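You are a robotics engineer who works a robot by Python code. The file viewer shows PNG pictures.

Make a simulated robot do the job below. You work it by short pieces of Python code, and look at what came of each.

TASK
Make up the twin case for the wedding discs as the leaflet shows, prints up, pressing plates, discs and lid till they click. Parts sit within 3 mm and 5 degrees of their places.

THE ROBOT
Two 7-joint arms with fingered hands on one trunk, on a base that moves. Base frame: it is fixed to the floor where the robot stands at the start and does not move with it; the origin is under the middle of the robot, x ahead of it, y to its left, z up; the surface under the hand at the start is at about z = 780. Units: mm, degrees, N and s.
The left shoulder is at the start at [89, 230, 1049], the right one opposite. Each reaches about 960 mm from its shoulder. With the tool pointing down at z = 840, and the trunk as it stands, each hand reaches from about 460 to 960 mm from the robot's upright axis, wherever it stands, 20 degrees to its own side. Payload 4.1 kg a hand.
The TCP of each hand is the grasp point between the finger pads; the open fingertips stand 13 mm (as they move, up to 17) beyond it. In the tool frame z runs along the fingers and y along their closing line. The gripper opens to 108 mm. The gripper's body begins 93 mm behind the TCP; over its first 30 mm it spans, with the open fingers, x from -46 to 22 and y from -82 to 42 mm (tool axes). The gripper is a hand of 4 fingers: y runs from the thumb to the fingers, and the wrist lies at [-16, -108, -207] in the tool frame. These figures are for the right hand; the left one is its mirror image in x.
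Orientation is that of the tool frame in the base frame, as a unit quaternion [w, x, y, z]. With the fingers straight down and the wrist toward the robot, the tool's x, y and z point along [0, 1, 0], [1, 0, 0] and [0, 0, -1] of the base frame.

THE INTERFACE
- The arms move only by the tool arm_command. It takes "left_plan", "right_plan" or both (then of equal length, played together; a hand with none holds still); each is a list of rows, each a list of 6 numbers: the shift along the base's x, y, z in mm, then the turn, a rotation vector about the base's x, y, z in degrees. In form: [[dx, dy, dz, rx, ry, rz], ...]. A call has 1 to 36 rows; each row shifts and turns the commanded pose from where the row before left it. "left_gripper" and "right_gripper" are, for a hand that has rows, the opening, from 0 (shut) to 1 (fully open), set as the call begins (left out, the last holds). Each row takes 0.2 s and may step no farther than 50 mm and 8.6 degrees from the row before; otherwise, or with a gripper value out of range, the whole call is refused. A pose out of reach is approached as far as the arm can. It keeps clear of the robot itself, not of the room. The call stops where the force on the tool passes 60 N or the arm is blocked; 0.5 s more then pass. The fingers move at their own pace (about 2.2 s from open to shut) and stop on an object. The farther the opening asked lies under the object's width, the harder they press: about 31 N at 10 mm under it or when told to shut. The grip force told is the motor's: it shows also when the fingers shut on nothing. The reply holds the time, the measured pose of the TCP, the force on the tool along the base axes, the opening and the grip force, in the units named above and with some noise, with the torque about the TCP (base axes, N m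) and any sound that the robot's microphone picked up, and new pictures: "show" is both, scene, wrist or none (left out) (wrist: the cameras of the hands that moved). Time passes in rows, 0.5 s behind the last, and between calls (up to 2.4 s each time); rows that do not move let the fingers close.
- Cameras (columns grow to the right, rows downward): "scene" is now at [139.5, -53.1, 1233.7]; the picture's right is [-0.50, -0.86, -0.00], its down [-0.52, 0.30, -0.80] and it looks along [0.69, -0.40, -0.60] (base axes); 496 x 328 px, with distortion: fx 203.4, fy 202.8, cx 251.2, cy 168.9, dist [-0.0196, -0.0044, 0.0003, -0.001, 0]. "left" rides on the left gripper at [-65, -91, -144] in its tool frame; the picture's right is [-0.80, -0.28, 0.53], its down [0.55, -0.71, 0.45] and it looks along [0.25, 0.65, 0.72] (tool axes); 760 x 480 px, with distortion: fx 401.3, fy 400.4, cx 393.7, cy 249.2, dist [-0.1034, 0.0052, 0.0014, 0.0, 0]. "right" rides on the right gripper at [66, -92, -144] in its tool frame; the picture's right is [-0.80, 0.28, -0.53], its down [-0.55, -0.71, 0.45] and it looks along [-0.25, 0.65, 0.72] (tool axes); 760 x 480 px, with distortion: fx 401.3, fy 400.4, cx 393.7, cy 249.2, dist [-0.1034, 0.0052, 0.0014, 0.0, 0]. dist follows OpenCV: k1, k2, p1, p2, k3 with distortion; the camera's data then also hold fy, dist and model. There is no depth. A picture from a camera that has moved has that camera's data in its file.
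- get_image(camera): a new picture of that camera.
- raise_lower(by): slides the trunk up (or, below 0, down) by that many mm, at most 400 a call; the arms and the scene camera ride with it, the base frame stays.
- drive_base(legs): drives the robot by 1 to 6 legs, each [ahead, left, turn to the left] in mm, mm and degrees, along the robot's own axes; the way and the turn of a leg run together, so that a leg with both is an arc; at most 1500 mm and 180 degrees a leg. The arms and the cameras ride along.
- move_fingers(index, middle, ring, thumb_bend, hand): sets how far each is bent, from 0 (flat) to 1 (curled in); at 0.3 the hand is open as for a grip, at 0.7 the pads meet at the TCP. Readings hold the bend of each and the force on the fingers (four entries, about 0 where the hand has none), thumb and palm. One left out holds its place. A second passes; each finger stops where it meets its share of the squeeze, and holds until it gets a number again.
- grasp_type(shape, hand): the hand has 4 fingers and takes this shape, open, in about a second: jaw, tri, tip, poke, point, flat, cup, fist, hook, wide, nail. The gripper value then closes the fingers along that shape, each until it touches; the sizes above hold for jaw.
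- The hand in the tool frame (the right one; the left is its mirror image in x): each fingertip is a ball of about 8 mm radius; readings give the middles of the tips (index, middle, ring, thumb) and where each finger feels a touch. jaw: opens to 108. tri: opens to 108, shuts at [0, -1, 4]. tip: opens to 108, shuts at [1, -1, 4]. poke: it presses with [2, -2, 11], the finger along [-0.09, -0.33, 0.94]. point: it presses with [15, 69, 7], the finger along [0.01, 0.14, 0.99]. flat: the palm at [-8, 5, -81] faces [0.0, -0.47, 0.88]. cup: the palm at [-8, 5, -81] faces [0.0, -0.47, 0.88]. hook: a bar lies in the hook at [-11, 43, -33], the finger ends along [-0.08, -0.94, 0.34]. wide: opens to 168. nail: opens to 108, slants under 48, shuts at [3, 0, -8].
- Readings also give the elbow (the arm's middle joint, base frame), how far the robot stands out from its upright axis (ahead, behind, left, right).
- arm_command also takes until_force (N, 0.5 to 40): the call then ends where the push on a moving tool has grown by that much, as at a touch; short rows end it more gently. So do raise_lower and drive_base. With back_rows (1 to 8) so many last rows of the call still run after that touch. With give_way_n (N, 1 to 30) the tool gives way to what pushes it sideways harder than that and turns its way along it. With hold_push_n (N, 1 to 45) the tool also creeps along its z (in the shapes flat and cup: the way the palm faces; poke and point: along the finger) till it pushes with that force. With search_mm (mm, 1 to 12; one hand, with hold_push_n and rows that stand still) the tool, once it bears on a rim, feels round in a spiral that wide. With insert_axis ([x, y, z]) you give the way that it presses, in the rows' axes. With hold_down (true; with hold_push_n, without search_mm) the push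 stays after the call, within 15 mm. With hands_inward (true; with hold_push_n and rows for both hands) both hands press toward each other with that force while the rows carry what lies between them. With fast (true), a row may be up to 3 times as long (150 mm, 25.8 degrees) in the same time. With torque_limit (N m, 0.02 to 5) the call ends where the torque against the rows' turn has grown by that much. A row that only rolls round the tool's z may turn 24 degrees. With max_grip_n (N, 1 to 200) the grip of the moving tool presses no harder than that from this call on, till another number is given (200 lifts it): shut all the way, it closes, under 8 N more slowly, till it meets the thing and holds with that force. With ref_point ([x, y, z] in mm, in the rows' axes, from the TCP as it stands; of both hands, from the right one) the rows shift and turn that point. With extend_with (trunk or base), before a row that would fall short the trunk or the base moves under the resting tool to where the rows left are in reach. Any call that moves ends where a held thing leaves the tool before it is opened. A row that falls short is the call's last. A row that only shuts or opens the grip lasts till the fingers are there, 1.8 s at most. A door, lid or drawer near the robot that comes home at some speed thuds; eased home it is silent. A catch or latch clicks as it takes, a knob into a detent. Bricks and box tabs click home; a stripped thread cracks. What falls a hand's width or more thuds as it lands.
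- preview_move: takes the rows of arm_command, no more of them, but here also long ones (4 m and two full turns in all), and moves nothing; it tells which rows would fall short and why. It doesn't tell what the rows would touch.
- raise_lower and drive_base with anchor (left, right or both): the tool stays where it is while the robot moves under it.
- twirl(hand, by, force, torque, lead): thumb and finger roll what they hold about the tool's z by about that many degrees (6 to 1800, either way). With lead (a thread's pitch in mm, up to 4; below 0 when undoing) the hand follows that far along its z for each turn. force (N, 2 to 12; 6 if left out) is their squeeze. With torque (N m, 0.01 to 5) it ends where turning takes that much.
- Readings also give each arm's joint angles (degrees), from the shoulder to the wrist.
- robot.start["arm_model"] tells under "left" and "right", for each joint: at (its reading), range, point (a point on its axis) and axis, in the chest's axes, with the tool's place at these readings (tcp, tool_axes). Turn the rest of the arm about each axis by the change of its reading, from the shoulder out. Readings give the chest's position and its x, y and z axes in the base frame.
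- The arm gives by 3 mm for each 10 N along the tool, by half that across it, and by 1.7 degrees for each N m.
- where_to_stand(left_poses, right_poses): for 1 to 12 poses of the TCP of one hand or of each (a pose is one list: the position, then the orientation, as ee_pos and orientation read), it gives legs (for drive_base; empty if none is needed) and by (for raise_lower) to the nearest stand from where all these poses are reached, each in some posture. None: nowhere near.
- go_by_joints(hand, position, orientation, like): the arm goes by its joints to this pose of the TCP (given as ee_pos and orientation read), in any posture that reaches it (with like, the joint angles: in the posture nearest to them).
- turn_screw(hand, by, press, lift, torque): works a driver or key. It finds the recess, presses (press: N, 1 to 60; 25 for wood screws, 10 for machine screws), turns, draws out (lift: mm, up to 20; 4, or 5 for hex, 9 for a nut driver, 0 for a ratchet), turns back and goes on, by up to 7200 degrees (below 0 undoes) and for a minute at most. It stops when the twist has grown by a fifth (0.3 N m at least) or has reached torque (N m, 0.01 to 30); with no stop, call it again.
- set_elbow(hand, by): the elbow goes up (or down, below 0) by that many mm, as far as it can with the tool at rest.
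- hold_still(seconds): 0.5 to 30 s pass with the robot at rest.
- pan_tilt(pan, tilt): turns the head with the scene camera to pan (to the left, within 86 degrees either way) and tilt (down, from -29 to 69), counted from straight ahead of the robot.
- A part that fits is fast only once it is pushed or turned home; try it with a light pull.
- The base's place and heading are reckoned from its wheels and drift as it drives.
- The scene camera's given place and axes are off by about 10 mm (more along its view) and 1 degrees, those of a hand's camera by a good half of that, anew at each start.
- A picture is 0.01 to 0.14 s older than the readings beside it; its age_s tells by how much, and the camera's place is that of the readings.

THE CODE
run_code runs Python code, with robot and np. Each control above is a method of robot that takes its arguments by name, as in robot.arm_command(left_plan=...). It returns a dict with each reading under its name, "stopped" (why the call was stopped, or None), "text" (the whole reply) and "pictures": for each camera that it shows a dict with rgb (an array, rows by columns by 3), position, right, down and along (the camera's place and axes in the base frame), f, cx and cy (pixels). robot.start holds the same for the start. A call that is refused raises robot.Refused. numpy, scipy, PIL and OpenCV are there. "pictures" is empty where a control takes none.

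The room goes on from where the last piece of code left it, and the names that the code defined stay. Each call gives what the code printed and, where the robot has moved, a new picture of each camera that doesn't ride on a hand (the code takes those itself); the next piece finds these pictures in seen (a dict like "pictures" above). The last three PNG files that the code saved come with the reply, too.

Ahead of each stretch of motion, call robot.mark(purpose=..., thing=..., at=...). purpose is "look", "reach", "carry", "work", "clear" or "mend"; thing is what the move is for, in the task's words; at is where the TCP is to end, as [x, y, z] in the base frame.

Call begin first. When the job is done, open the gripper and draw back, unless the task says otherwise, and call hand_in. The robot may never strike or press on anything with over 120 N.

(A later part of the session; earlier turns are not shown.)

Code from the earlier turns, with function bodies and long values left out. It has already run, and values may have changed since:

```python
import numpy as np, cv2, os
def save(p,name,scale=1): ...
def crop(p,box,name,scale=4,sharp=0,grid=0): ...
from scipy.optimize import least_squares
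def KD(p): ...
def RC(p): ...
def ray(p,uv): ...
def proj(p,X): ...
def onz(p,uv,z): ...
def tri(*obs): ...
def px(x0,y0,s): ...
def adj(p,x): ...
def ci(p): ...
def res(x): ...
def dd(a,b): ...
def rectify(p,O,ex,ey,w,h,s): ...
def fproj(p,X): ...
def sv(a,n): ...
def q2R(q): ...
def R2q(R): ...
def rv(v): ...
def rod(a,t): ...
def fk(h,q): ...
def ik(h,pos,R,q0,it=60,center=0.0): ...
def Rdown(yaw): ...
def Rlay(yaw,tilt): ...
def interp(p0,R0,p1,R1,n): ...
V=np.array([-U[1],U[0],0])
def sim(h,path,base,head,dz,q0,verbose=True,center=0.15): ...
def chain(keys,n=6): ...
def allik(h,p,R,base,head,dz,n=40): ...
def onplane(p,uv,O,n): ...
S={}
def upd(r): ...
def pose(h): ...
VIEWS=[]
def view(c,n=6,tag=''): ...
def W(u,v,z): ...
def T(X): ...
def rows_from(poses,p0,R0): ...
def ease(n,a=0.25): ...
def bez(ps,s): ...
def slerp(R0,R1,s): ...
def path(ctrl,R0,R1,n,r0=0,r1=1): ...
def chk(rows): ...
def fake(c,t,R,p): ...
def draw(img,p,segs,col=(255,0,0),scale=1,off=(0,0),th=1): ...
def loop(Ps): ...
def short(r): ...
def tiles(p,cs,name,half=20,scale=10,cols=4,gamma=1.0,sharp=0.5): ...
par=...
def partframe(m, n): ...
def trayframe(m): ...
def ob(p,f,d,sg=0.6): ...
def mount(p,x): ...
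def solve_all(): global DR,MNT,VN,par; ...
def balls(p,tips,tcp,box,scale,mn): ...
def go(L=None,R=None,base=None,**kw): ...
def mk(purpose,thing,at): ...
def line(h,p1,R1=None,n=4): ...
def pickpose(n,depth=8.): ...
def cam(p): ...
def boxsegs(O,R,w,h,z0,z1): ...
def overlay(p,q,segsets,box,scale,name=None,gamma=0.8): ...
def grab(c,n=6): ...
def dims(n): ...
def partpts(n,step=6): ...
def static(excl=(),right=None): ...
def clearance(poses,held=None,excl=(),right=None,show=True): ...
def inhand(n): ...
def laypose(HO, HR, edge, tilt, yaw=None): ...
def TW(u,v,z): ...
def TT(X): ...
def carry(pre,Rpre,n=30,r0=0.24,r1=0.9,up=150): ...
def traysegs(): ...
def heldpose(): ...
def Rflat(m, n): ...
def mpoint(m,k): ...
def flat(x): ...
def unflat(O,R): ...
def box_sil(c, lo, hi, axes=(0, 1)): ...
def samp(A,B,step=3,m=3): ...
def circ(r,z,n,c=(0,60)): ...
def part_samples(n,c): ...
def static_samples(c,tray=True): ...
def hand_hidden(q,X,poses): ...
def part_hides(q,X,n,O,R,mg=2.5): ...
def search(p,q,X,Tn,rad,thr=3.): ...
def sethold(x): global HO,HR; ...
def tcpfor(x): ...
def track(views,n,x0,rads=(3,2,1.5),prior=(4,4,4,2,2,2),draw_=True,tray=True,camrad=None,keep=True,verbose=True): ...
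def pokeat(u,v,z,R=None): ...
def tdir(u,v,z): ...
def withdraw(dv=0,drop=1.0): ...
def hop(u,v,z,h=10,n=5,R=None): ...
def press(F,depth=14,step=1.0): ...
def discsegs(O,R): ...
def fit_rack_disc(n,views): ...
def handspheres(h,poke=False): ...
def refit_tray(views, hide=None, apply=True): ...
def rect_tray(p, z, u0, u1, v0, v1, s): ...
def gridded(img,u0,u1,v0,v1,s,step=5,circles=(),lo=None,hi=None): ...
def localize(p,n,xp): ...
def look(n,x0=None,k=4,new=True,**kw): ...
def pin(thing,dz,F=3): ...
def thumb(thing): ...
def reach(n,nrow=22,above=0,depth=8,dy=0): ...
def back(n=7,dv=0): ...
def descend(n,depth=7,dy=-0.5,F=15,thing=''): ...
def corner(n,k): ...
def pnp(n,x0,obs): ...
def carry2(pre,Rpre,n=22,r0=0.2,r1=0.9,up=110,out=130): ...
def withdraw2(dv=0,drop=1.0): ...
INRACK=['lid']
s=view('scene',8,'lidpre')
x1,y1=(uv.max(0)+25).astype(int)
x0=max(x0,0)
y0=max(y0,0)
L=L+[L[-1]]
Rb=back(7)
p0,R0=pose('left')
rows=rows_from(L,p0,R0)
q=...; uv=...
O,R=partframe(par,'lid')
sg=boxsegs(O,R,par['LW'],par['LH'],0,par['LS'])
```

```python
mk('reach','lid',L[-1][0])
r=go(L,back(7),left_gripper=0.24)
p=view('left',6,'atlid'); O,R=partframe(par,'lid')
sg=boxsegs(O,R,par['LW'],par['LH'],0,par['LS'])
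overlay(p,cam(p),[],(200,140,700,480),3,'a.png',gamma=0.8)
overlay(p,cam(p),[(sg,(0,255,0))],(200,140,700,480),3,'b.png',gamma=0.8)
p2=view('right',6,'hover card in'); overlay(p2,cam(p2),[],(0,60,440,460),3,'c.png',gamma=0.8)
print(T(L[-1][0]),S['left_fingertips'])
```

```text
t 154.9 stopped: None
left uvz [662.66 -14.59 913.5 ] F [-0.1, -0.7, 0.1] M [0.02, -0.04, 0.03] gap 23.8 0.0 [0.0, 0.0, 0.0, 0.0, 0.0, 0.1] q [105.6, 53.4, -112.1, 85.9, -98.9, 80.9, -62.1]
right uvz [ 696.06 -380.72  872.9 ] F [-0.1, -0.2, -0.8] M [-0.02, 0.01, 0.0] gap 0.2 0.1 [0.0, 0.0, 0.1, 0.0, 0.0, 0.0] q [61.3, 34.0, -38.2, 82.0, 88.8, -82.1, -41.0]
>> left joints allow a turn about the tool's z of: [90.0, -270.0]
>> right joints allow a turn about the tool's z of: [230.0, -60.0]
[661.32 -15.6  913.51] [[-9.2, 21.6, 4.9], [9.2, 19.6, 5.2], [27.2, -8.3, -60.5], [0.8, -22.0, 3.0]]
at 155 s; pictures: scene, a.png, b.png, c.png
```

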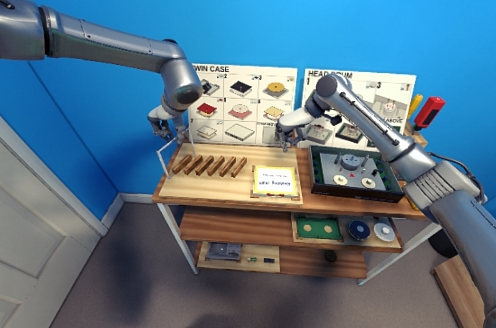

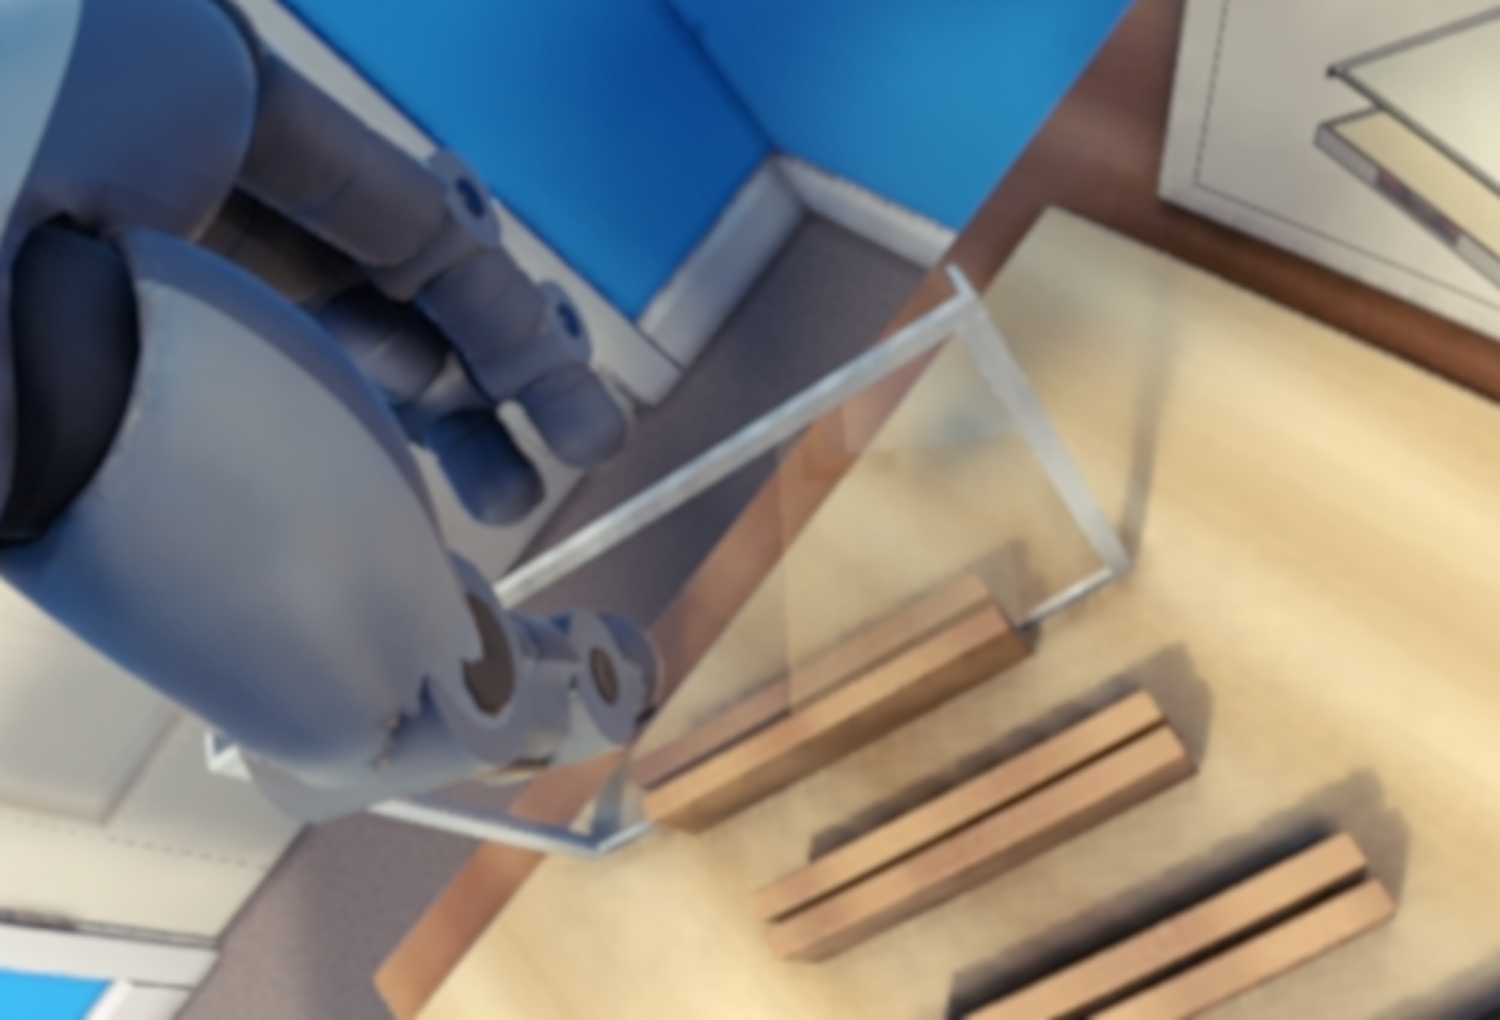

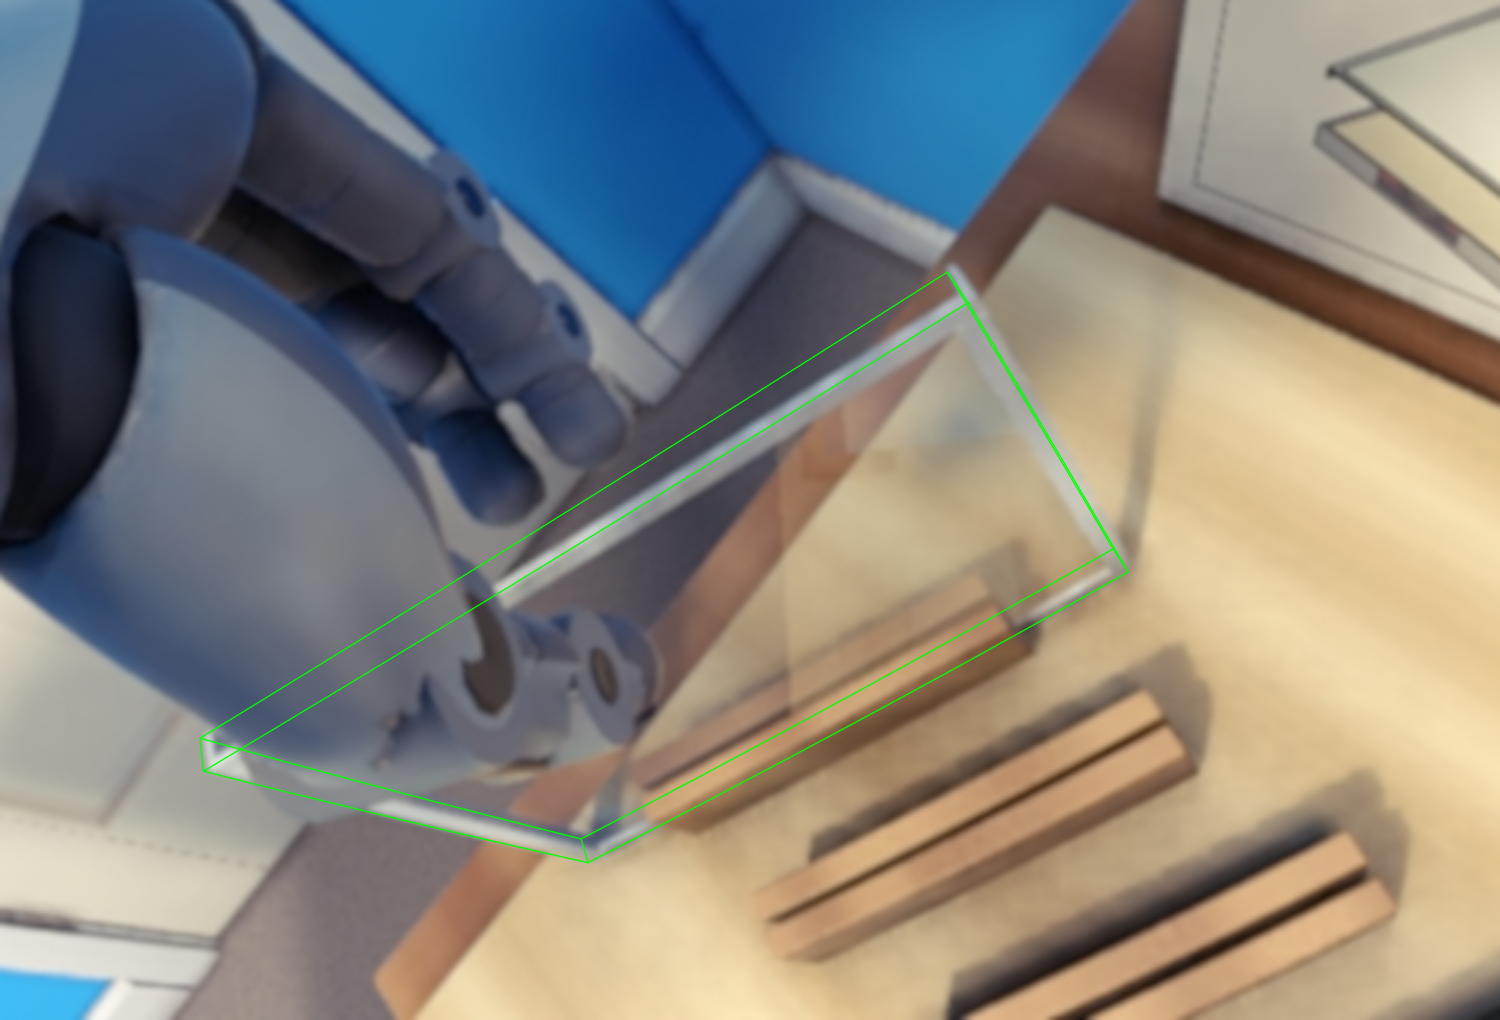

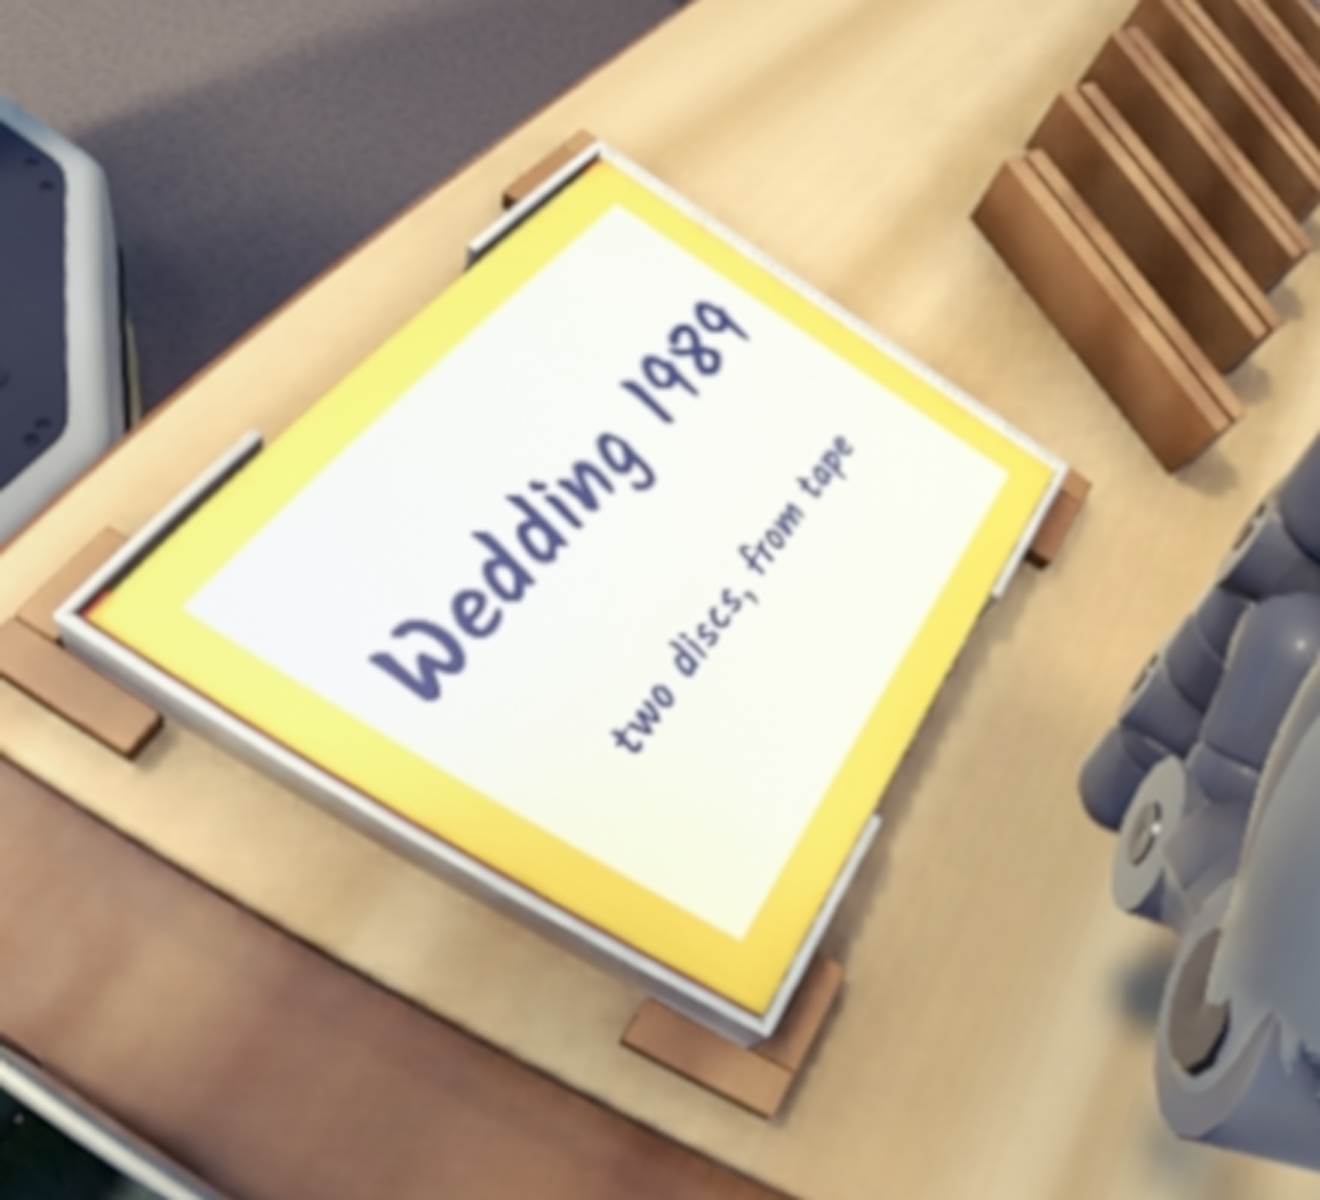

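```python
s=view('scene',10,'leaf')
p=VIEWS[-3]
sv(cv2.resize(np.asarray(p['rgb']).astype(np.uint8),None,fx=2,fy=2,interpolation=cv2.INTER_CUBIC),'a.png')
overlay(s,cam(s),[],(180,58,305,150),11,'b.png',gamma=1.3)
def rectleaf(p,sc=3):
    q=cam(p); O=W(815,5,786); e1=-V; up=(W(958,0,1049)-W(812,0,787)); up/=np.linalg.norm(up)
    a,b=np.meshgrid(np.arange(0,425,1/sc),np.arange(305,0,-1/sc))
    X=O+a[...,None]*e1+b[...,None]*up
    uv=fproj(q,X.reshape(-1,3)).reshape(a.shape+(2,)).astype(np.float32)
    return cv2.remap(np.asarray(p['rgb'],np.float32),uv[...,0],uv[...,1],cv2.INTER_CUBIC).clip(0,255).astype(np.uint8)
sv(rectleaf(VIEWS[1]),'c.png')
```

```text
at 155 s; pictures: a.png, b.png, c.png
```

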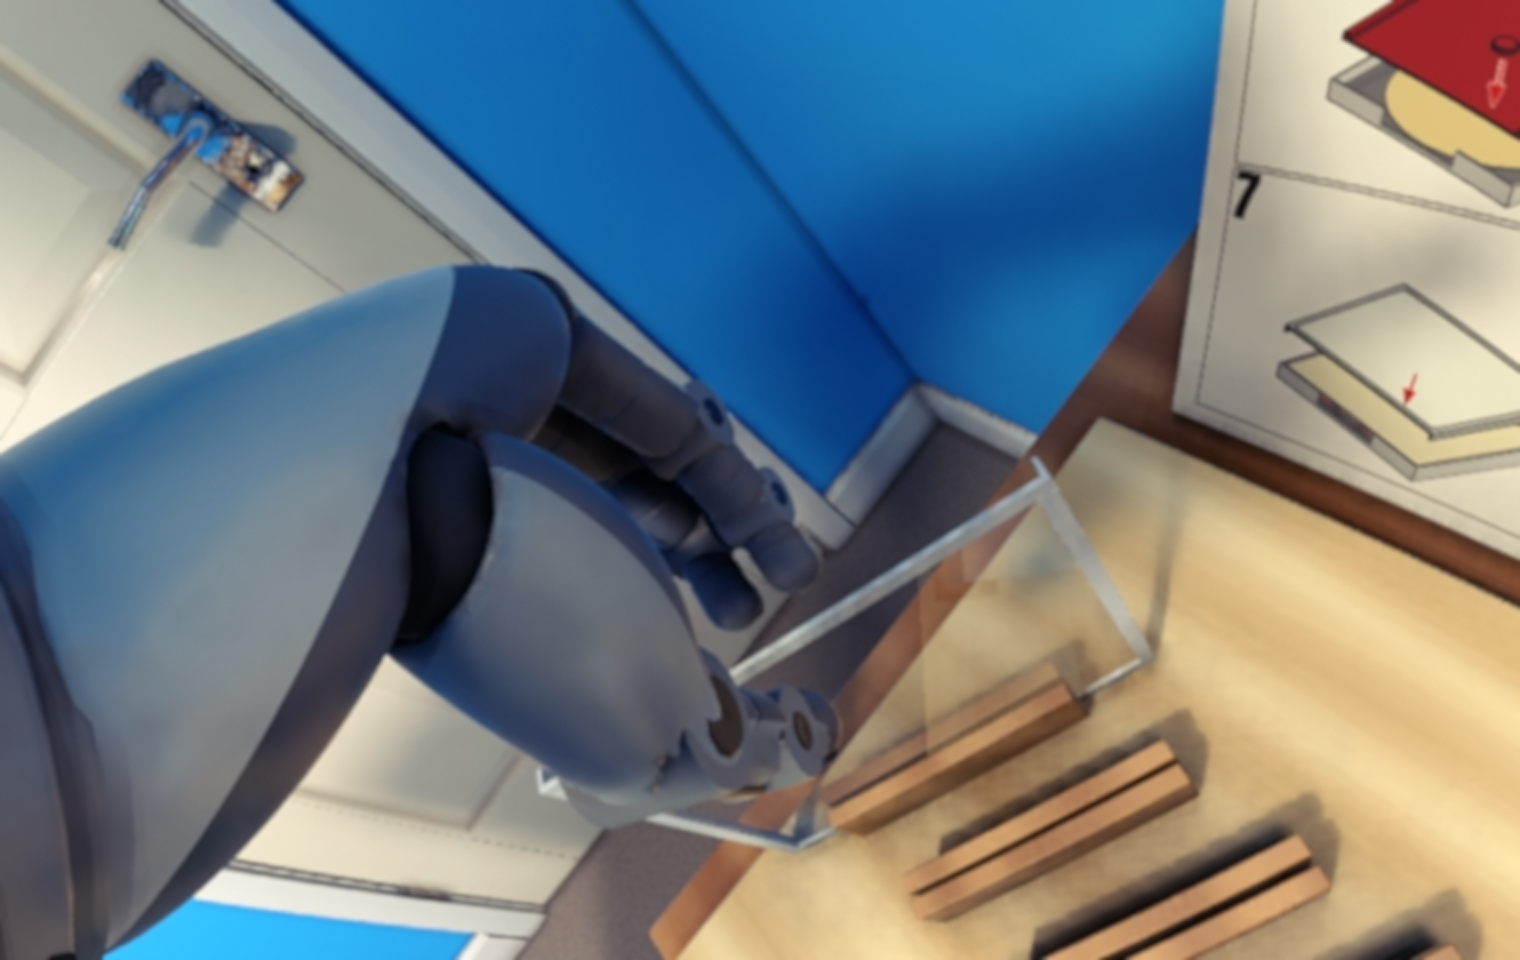

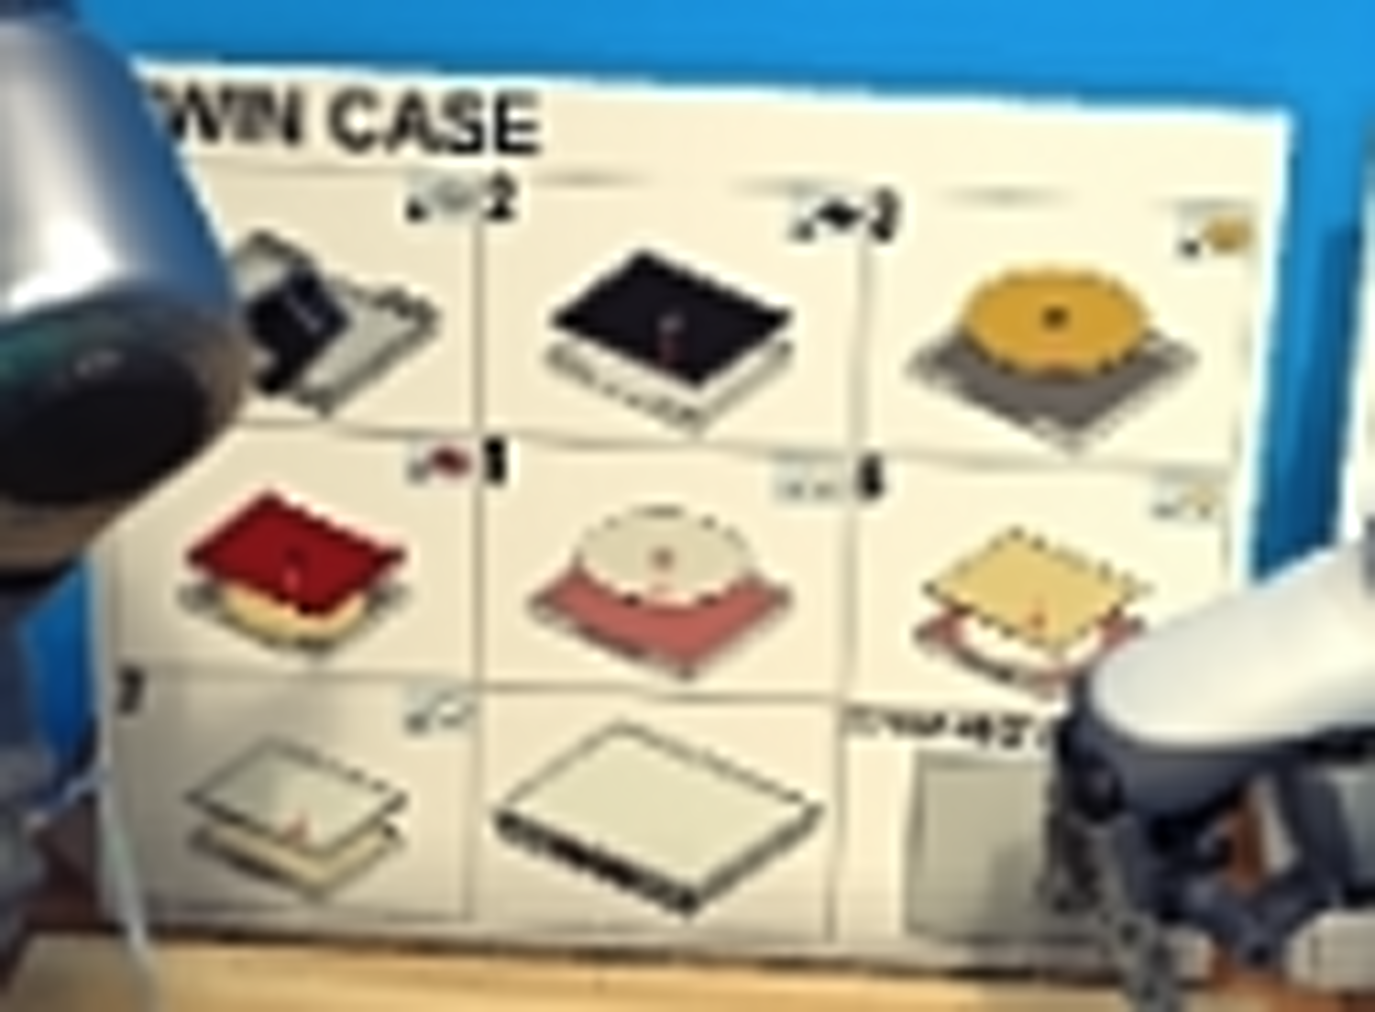

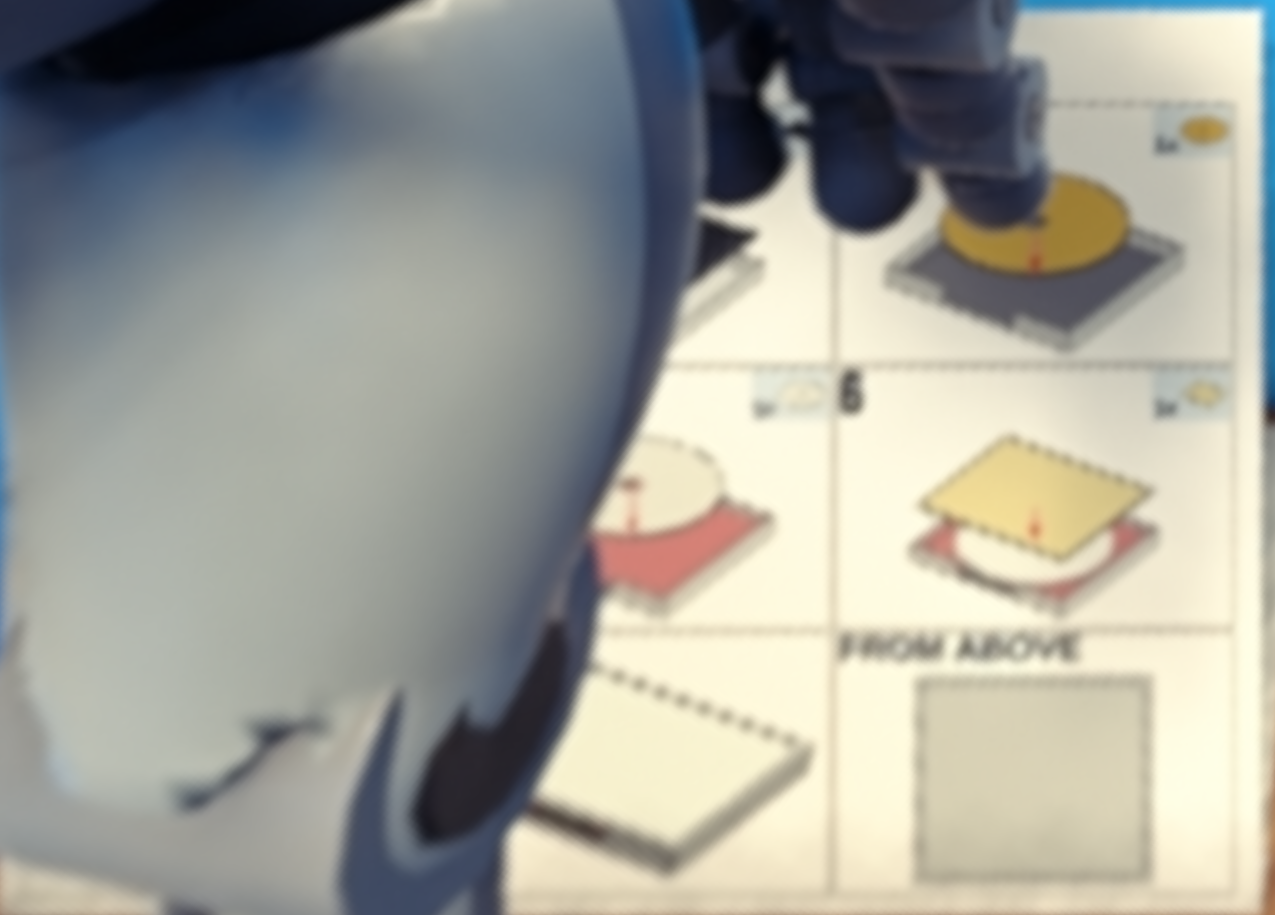

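```python
r=upd(robot.arm_command(left_plan=[[0]*6]*6,left_gripper=0,max_grip_n=15)); short(r)
print(S['left_fingertips'])
p=view('left',8,'lid gripped'); O,R=partframe(par,'lid')
sg=boxsegs(O,R,par['LW'],par['LH'],0,par['LS'])
overlay(p,cam(p),[],(250,200,620,450),4,'a.png',gamma=0.8)
overlay(p,cam(p),[(sg,(0,255,0))],(250,200,620,450),4,'b.png',gamma=0.8)
print(inhand('lid'))
```

```text
t 157.2 stopped: None
left uvz [662.63 -14.49 913.4 ] F [-0.8, 0.3, 0.5] M [-0.04, -0.06, -0.02] gap 0.0 14.6 [7.3, 6.8, 0.0, 0.0, 13.8, 0.1] q [105.6, 53.4, -112.1, 85.9, -98.9, 80.9, -62.1]
right uvz [ 696.08 -380.82  872.9 ] F [-0.4, 0.3, 0.2] M [0.02, -0.02, -0.02] gap 0.2 0.1 [0.0, 0.0, 0.1, 0.0, 0.0, 0.0] q [61.3, 34.0, -38.2, 82.0, 88.8, -82.1, -41.0]
>> left joints allow a turn about the tool's z of: [90.0, -270.0]
left_touch [[-10.2, -1.2, 4.0], [10.0, -0.9, 3.2], None, [-0.9, -3.5, 2.9]]
[[-10.0, 3.8, 4.3], [9.9, 4.1, 4.3], [26.6, -5.7, -70.1], [-1.5, -7.9, 2.5]]
(array([  1.04,   3.86, 121.13]), array([[-1., -0.,  0.],
       [-0., -0., -1.],
       [ 0., -1.,  0.]]))
at 157 s; pictures: scene, a.png, b.png
```

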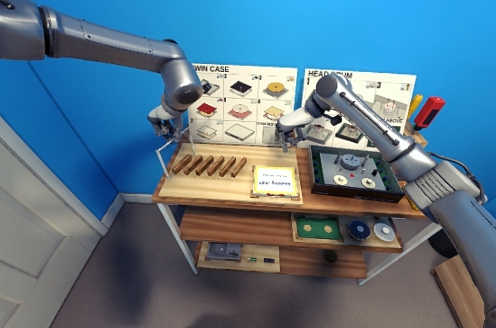

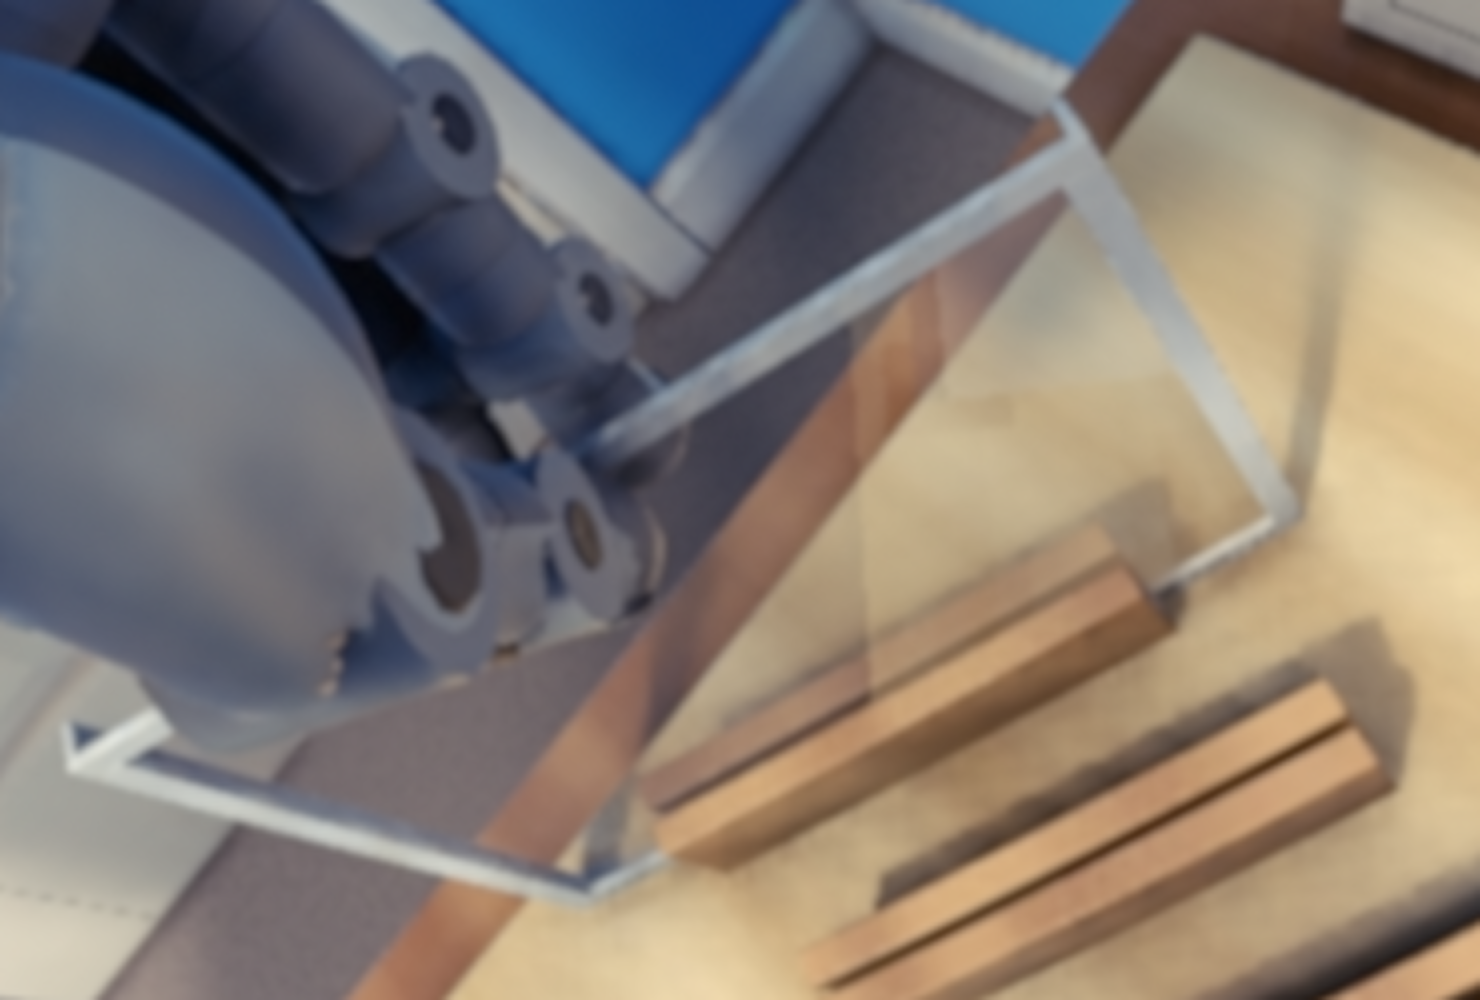

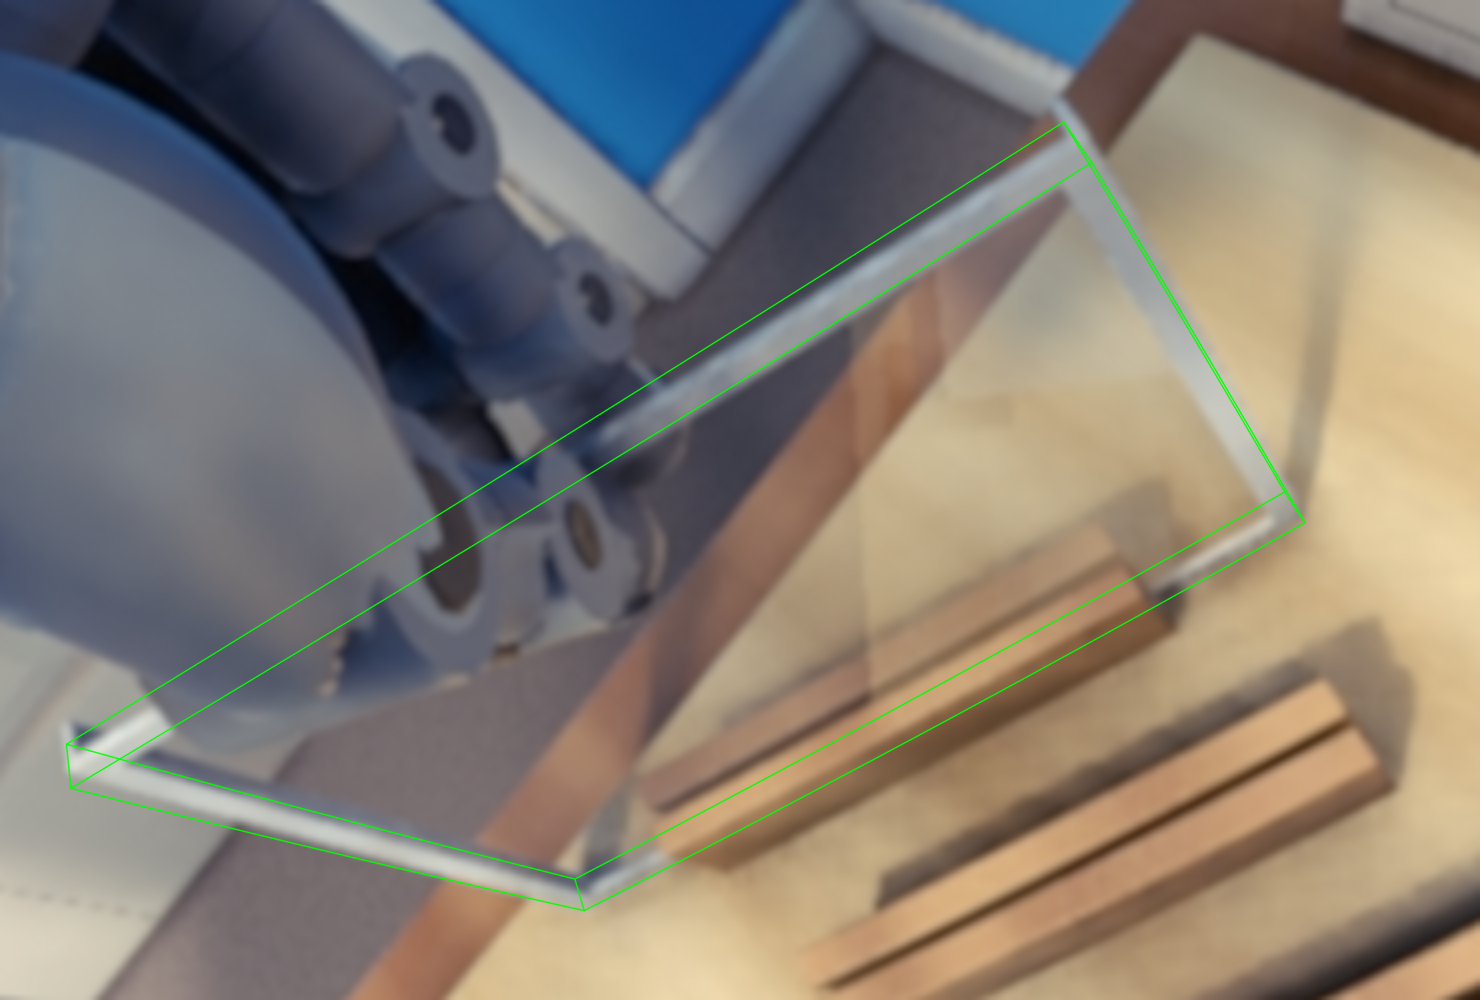

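```python
pg=VIEWS[-1]; f4=px(250,200,4); q=cam(pg); t,Rt=pose('left')
obs=[((1,1,0),f4(1061,94)),((1,1,1),f4(1091,143)),((1,0,1),f4(1302,515)),((-1,1,0),f4(62,724)),((-1,1,1),f4(67,771)),((-1,0,1),f4(591,904))]
HO0,HR0=inhand('lid')
def res(x):
    O=t+Rt@(HO0+x[:3]); R=Rt@HR0@rv(x[3:6]); w,h,s=par['LW']+x[6],par['LH']+x[7],par['LS']+x[8]
    return np.r_[np.concatenate([fproj(q,O+R@np.array([a*w/2,b*h,c*s]))[0]-uv for (a,b,c),uv in obs])/0.5,x[:6]/[2,3,1,2,2,2],x[6:]/[1,1,1]]
s_=least_squares(res,np.zeros(9)); print(s_.x,s_.fun[:12])
HO,HR=HO0+s_.x[:3],HR0@rv(s_.x[3:6]); print(HO,HR)
pre,Rpre=tcpfor([62,0,21,0,14.5,0]); print(T(pre),TT(pre))
C=carry2(pre,Rpre,n=26,up=90,r0=0.2,out=100)
held=HO+np.vstack([partpts('lid'),partpts('lid')+[0,0,3]])@HR.T
clearance(C,held,excl=('lid',),right=pose('right'))
rows=rows_from(C,*pose('left')); print(chk(rows)); print(robot.preview_move(left_plan=rows)['text'][:300])
```

```text
[-1.01  1.59 -0.32  0.    0.21 -0.3  -1.05  1.82  0.7 ] [-0.62  1.03  0.2  -1.22  0.89  0.21  0.4  -0.32  0.46  0.73 -1.47 -0.3 ]
[  0.04   5.45 120.81] [[-1.   -0.01  0.  ]
 [-0.   -0.   -1.  ]
 [ 0.01 -1.    0.  ]]
[ 556.73 -349.42  848.76] [-53.6  -0.9  56.5]
0 [663.0, -14.0, 923.0] hand 94 slot part 7 board right 206
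1 [662.0, -15.0, 940.0] hand 111 slot part 25 board right 213
2 [656.0, -17.0, 965.0] hand 135 slot part 39 slot right 224
3 [643.0, -27.0, 982.0] hand 152 slot part 45 slot right 236
4 [631.0, -37.0, 989.0] hand 159 slot part 50 slot right 248
5 [619.0, -50.0, 992.0] hand 161 slot part 55 slot right 256
6 [608.0, -63.0, 993.0] hand 163 slot part 56 slot right 247
7 [597.0, -77.0, 993.0] hand 163 slot part 60 slot right 233
8 [587.0, -92.0, 991.0] hand 162 slot part 59 slot right 220
9 [577.0, -108.0, 988.0] hand 163 slot part 63 slot right 206
10 [567.0, -125.0, 985.0] hand 161 slot part 61 slot right 191
11 [558.0, -142.0, 980.0] hand 160 slot part 63 slot right 176
12 [550.0, -159.0, 975.0] hand 159 slot part 61 slot right 162
13 [542.0, -177.0, 970.0] hand 157 board part 63 slot right 149
14 [535.0, -195.0, 963.0] hand 150 board part 64 board right 136
15 [529.0, -213.0, 956.0] hand 143 board part 64 board right 123
16 [524.0, -231.0, 948.0] hand 135 board part 63 board right 110
17 [519.0, -250.0, 940.0] hand 126 board part 63 board right 98
18 [516.0, -268.0, 930.0] hand 116 board part 62 board right 87
19 [515.0, -286.0, 920.0] hand 105 board part 60 board right 77
20 [515.0, -304.0, 908.0] hand 93 board part 58 board right 67
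21 [518.0, -320.0, 895.0] hand 78 board part 53 slot right 57
22 [525.0, -335.0, 880.0] hand 60 board part 46 slot right 48
23 [537.0, -345.0, 865.0] hand 42 board part 37 board right 43
24 [549.0, -349.0, 854.0] hand 26 board part 25 board right 44
25 [557.0, -349.0, 849.0] hand 19 board part 20 board right 45
(26, np.float64(25.6), np.float64(6.9))
every row is in reach
left fingertips at the last pose, as now bent (base frame): [[452.0, -474.0, 843.0], [447.0, -493.0, 843.0], [376.0, -492.0, 871.0], [452.0, -483.0, 855.0]]
at 157 s; pictures: scene
```

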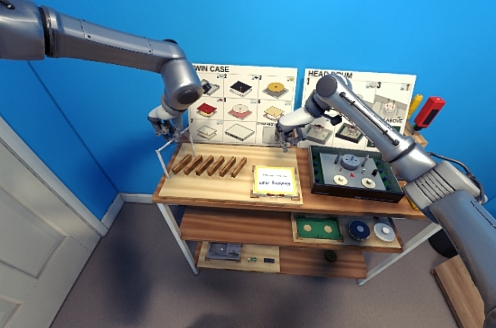

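```python
pre,Rpre=tcpfor([62.5,0,21,0,14.5,0])
C=carry2(pre,Rpre,n=25,up=90,r0=0.2,out=100); C=C+[C[-1]]
mk('carry','lid',pre)
r=go(C); INRACK.clear()
print(unflat(*heldpose()))
x=look('lid')
```

```text
t 163.7 stopped: None
left uvz [ 557.88 -349.93  848.4 ] F [0.3, 0.3, -0.3] M [0.0, 0.04, 0.03] gap 0.0 14.5 [6.8, 7.3, 0.1, 0.0, 13.7, 0.1] q [98.2, 18.9, -97.5, 104.6, -126.1, 77.8, 115.9]
right uvz [ 695.84 -382.23  872.6 ] F [-0.5, -1.2, -0.3] M [0.02, -0.02, -0.02] gap 0.2 0.2 [0.0, 0.1, 0.0, 0.0, 0.0, 0.1] q [61.2, 34.0, -38.3, 81.9, 88.7, -82.0, -41.1]
>> left joints allow a turn about the tool's z of: [90.0, -50.0]
left_touch [[-9.0, -1.4, 3.8], [8.2, -1.1, 4.4], None, [-1.0, -2.9, 3.1]]
[62.98 -0.63 20.11 -0.06 14.76  0.25]
left loc scores [130, 130, 129, 124, 83, 83, 66, 66, 65] [ 1.09  2.18  1.79 -0.02 -0.04 -0.06]
right loc scores [92, 91, 91, 64, 64, 64, 61, 59, 39] [-0.59  1.14 -0.39  0.    0.04 -0.03]
pose u,v,z,yaw,tilt,roll [61.49  1.34 20.2   0.89 15.26  0.03] cams [[1.15, 2.4, 1.83, -0.03, -0.03, -0.1], [-0.71, 1.25, -0.26, -0.02, 0.05, -0.03]]
n, median err, inliers [(64, 0.16, 53), (162, 0.13, 143), (114, 0.32, 72), (134, 0.14, 116)]
at 164 s; pictures: scene, a.png, b.png
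```

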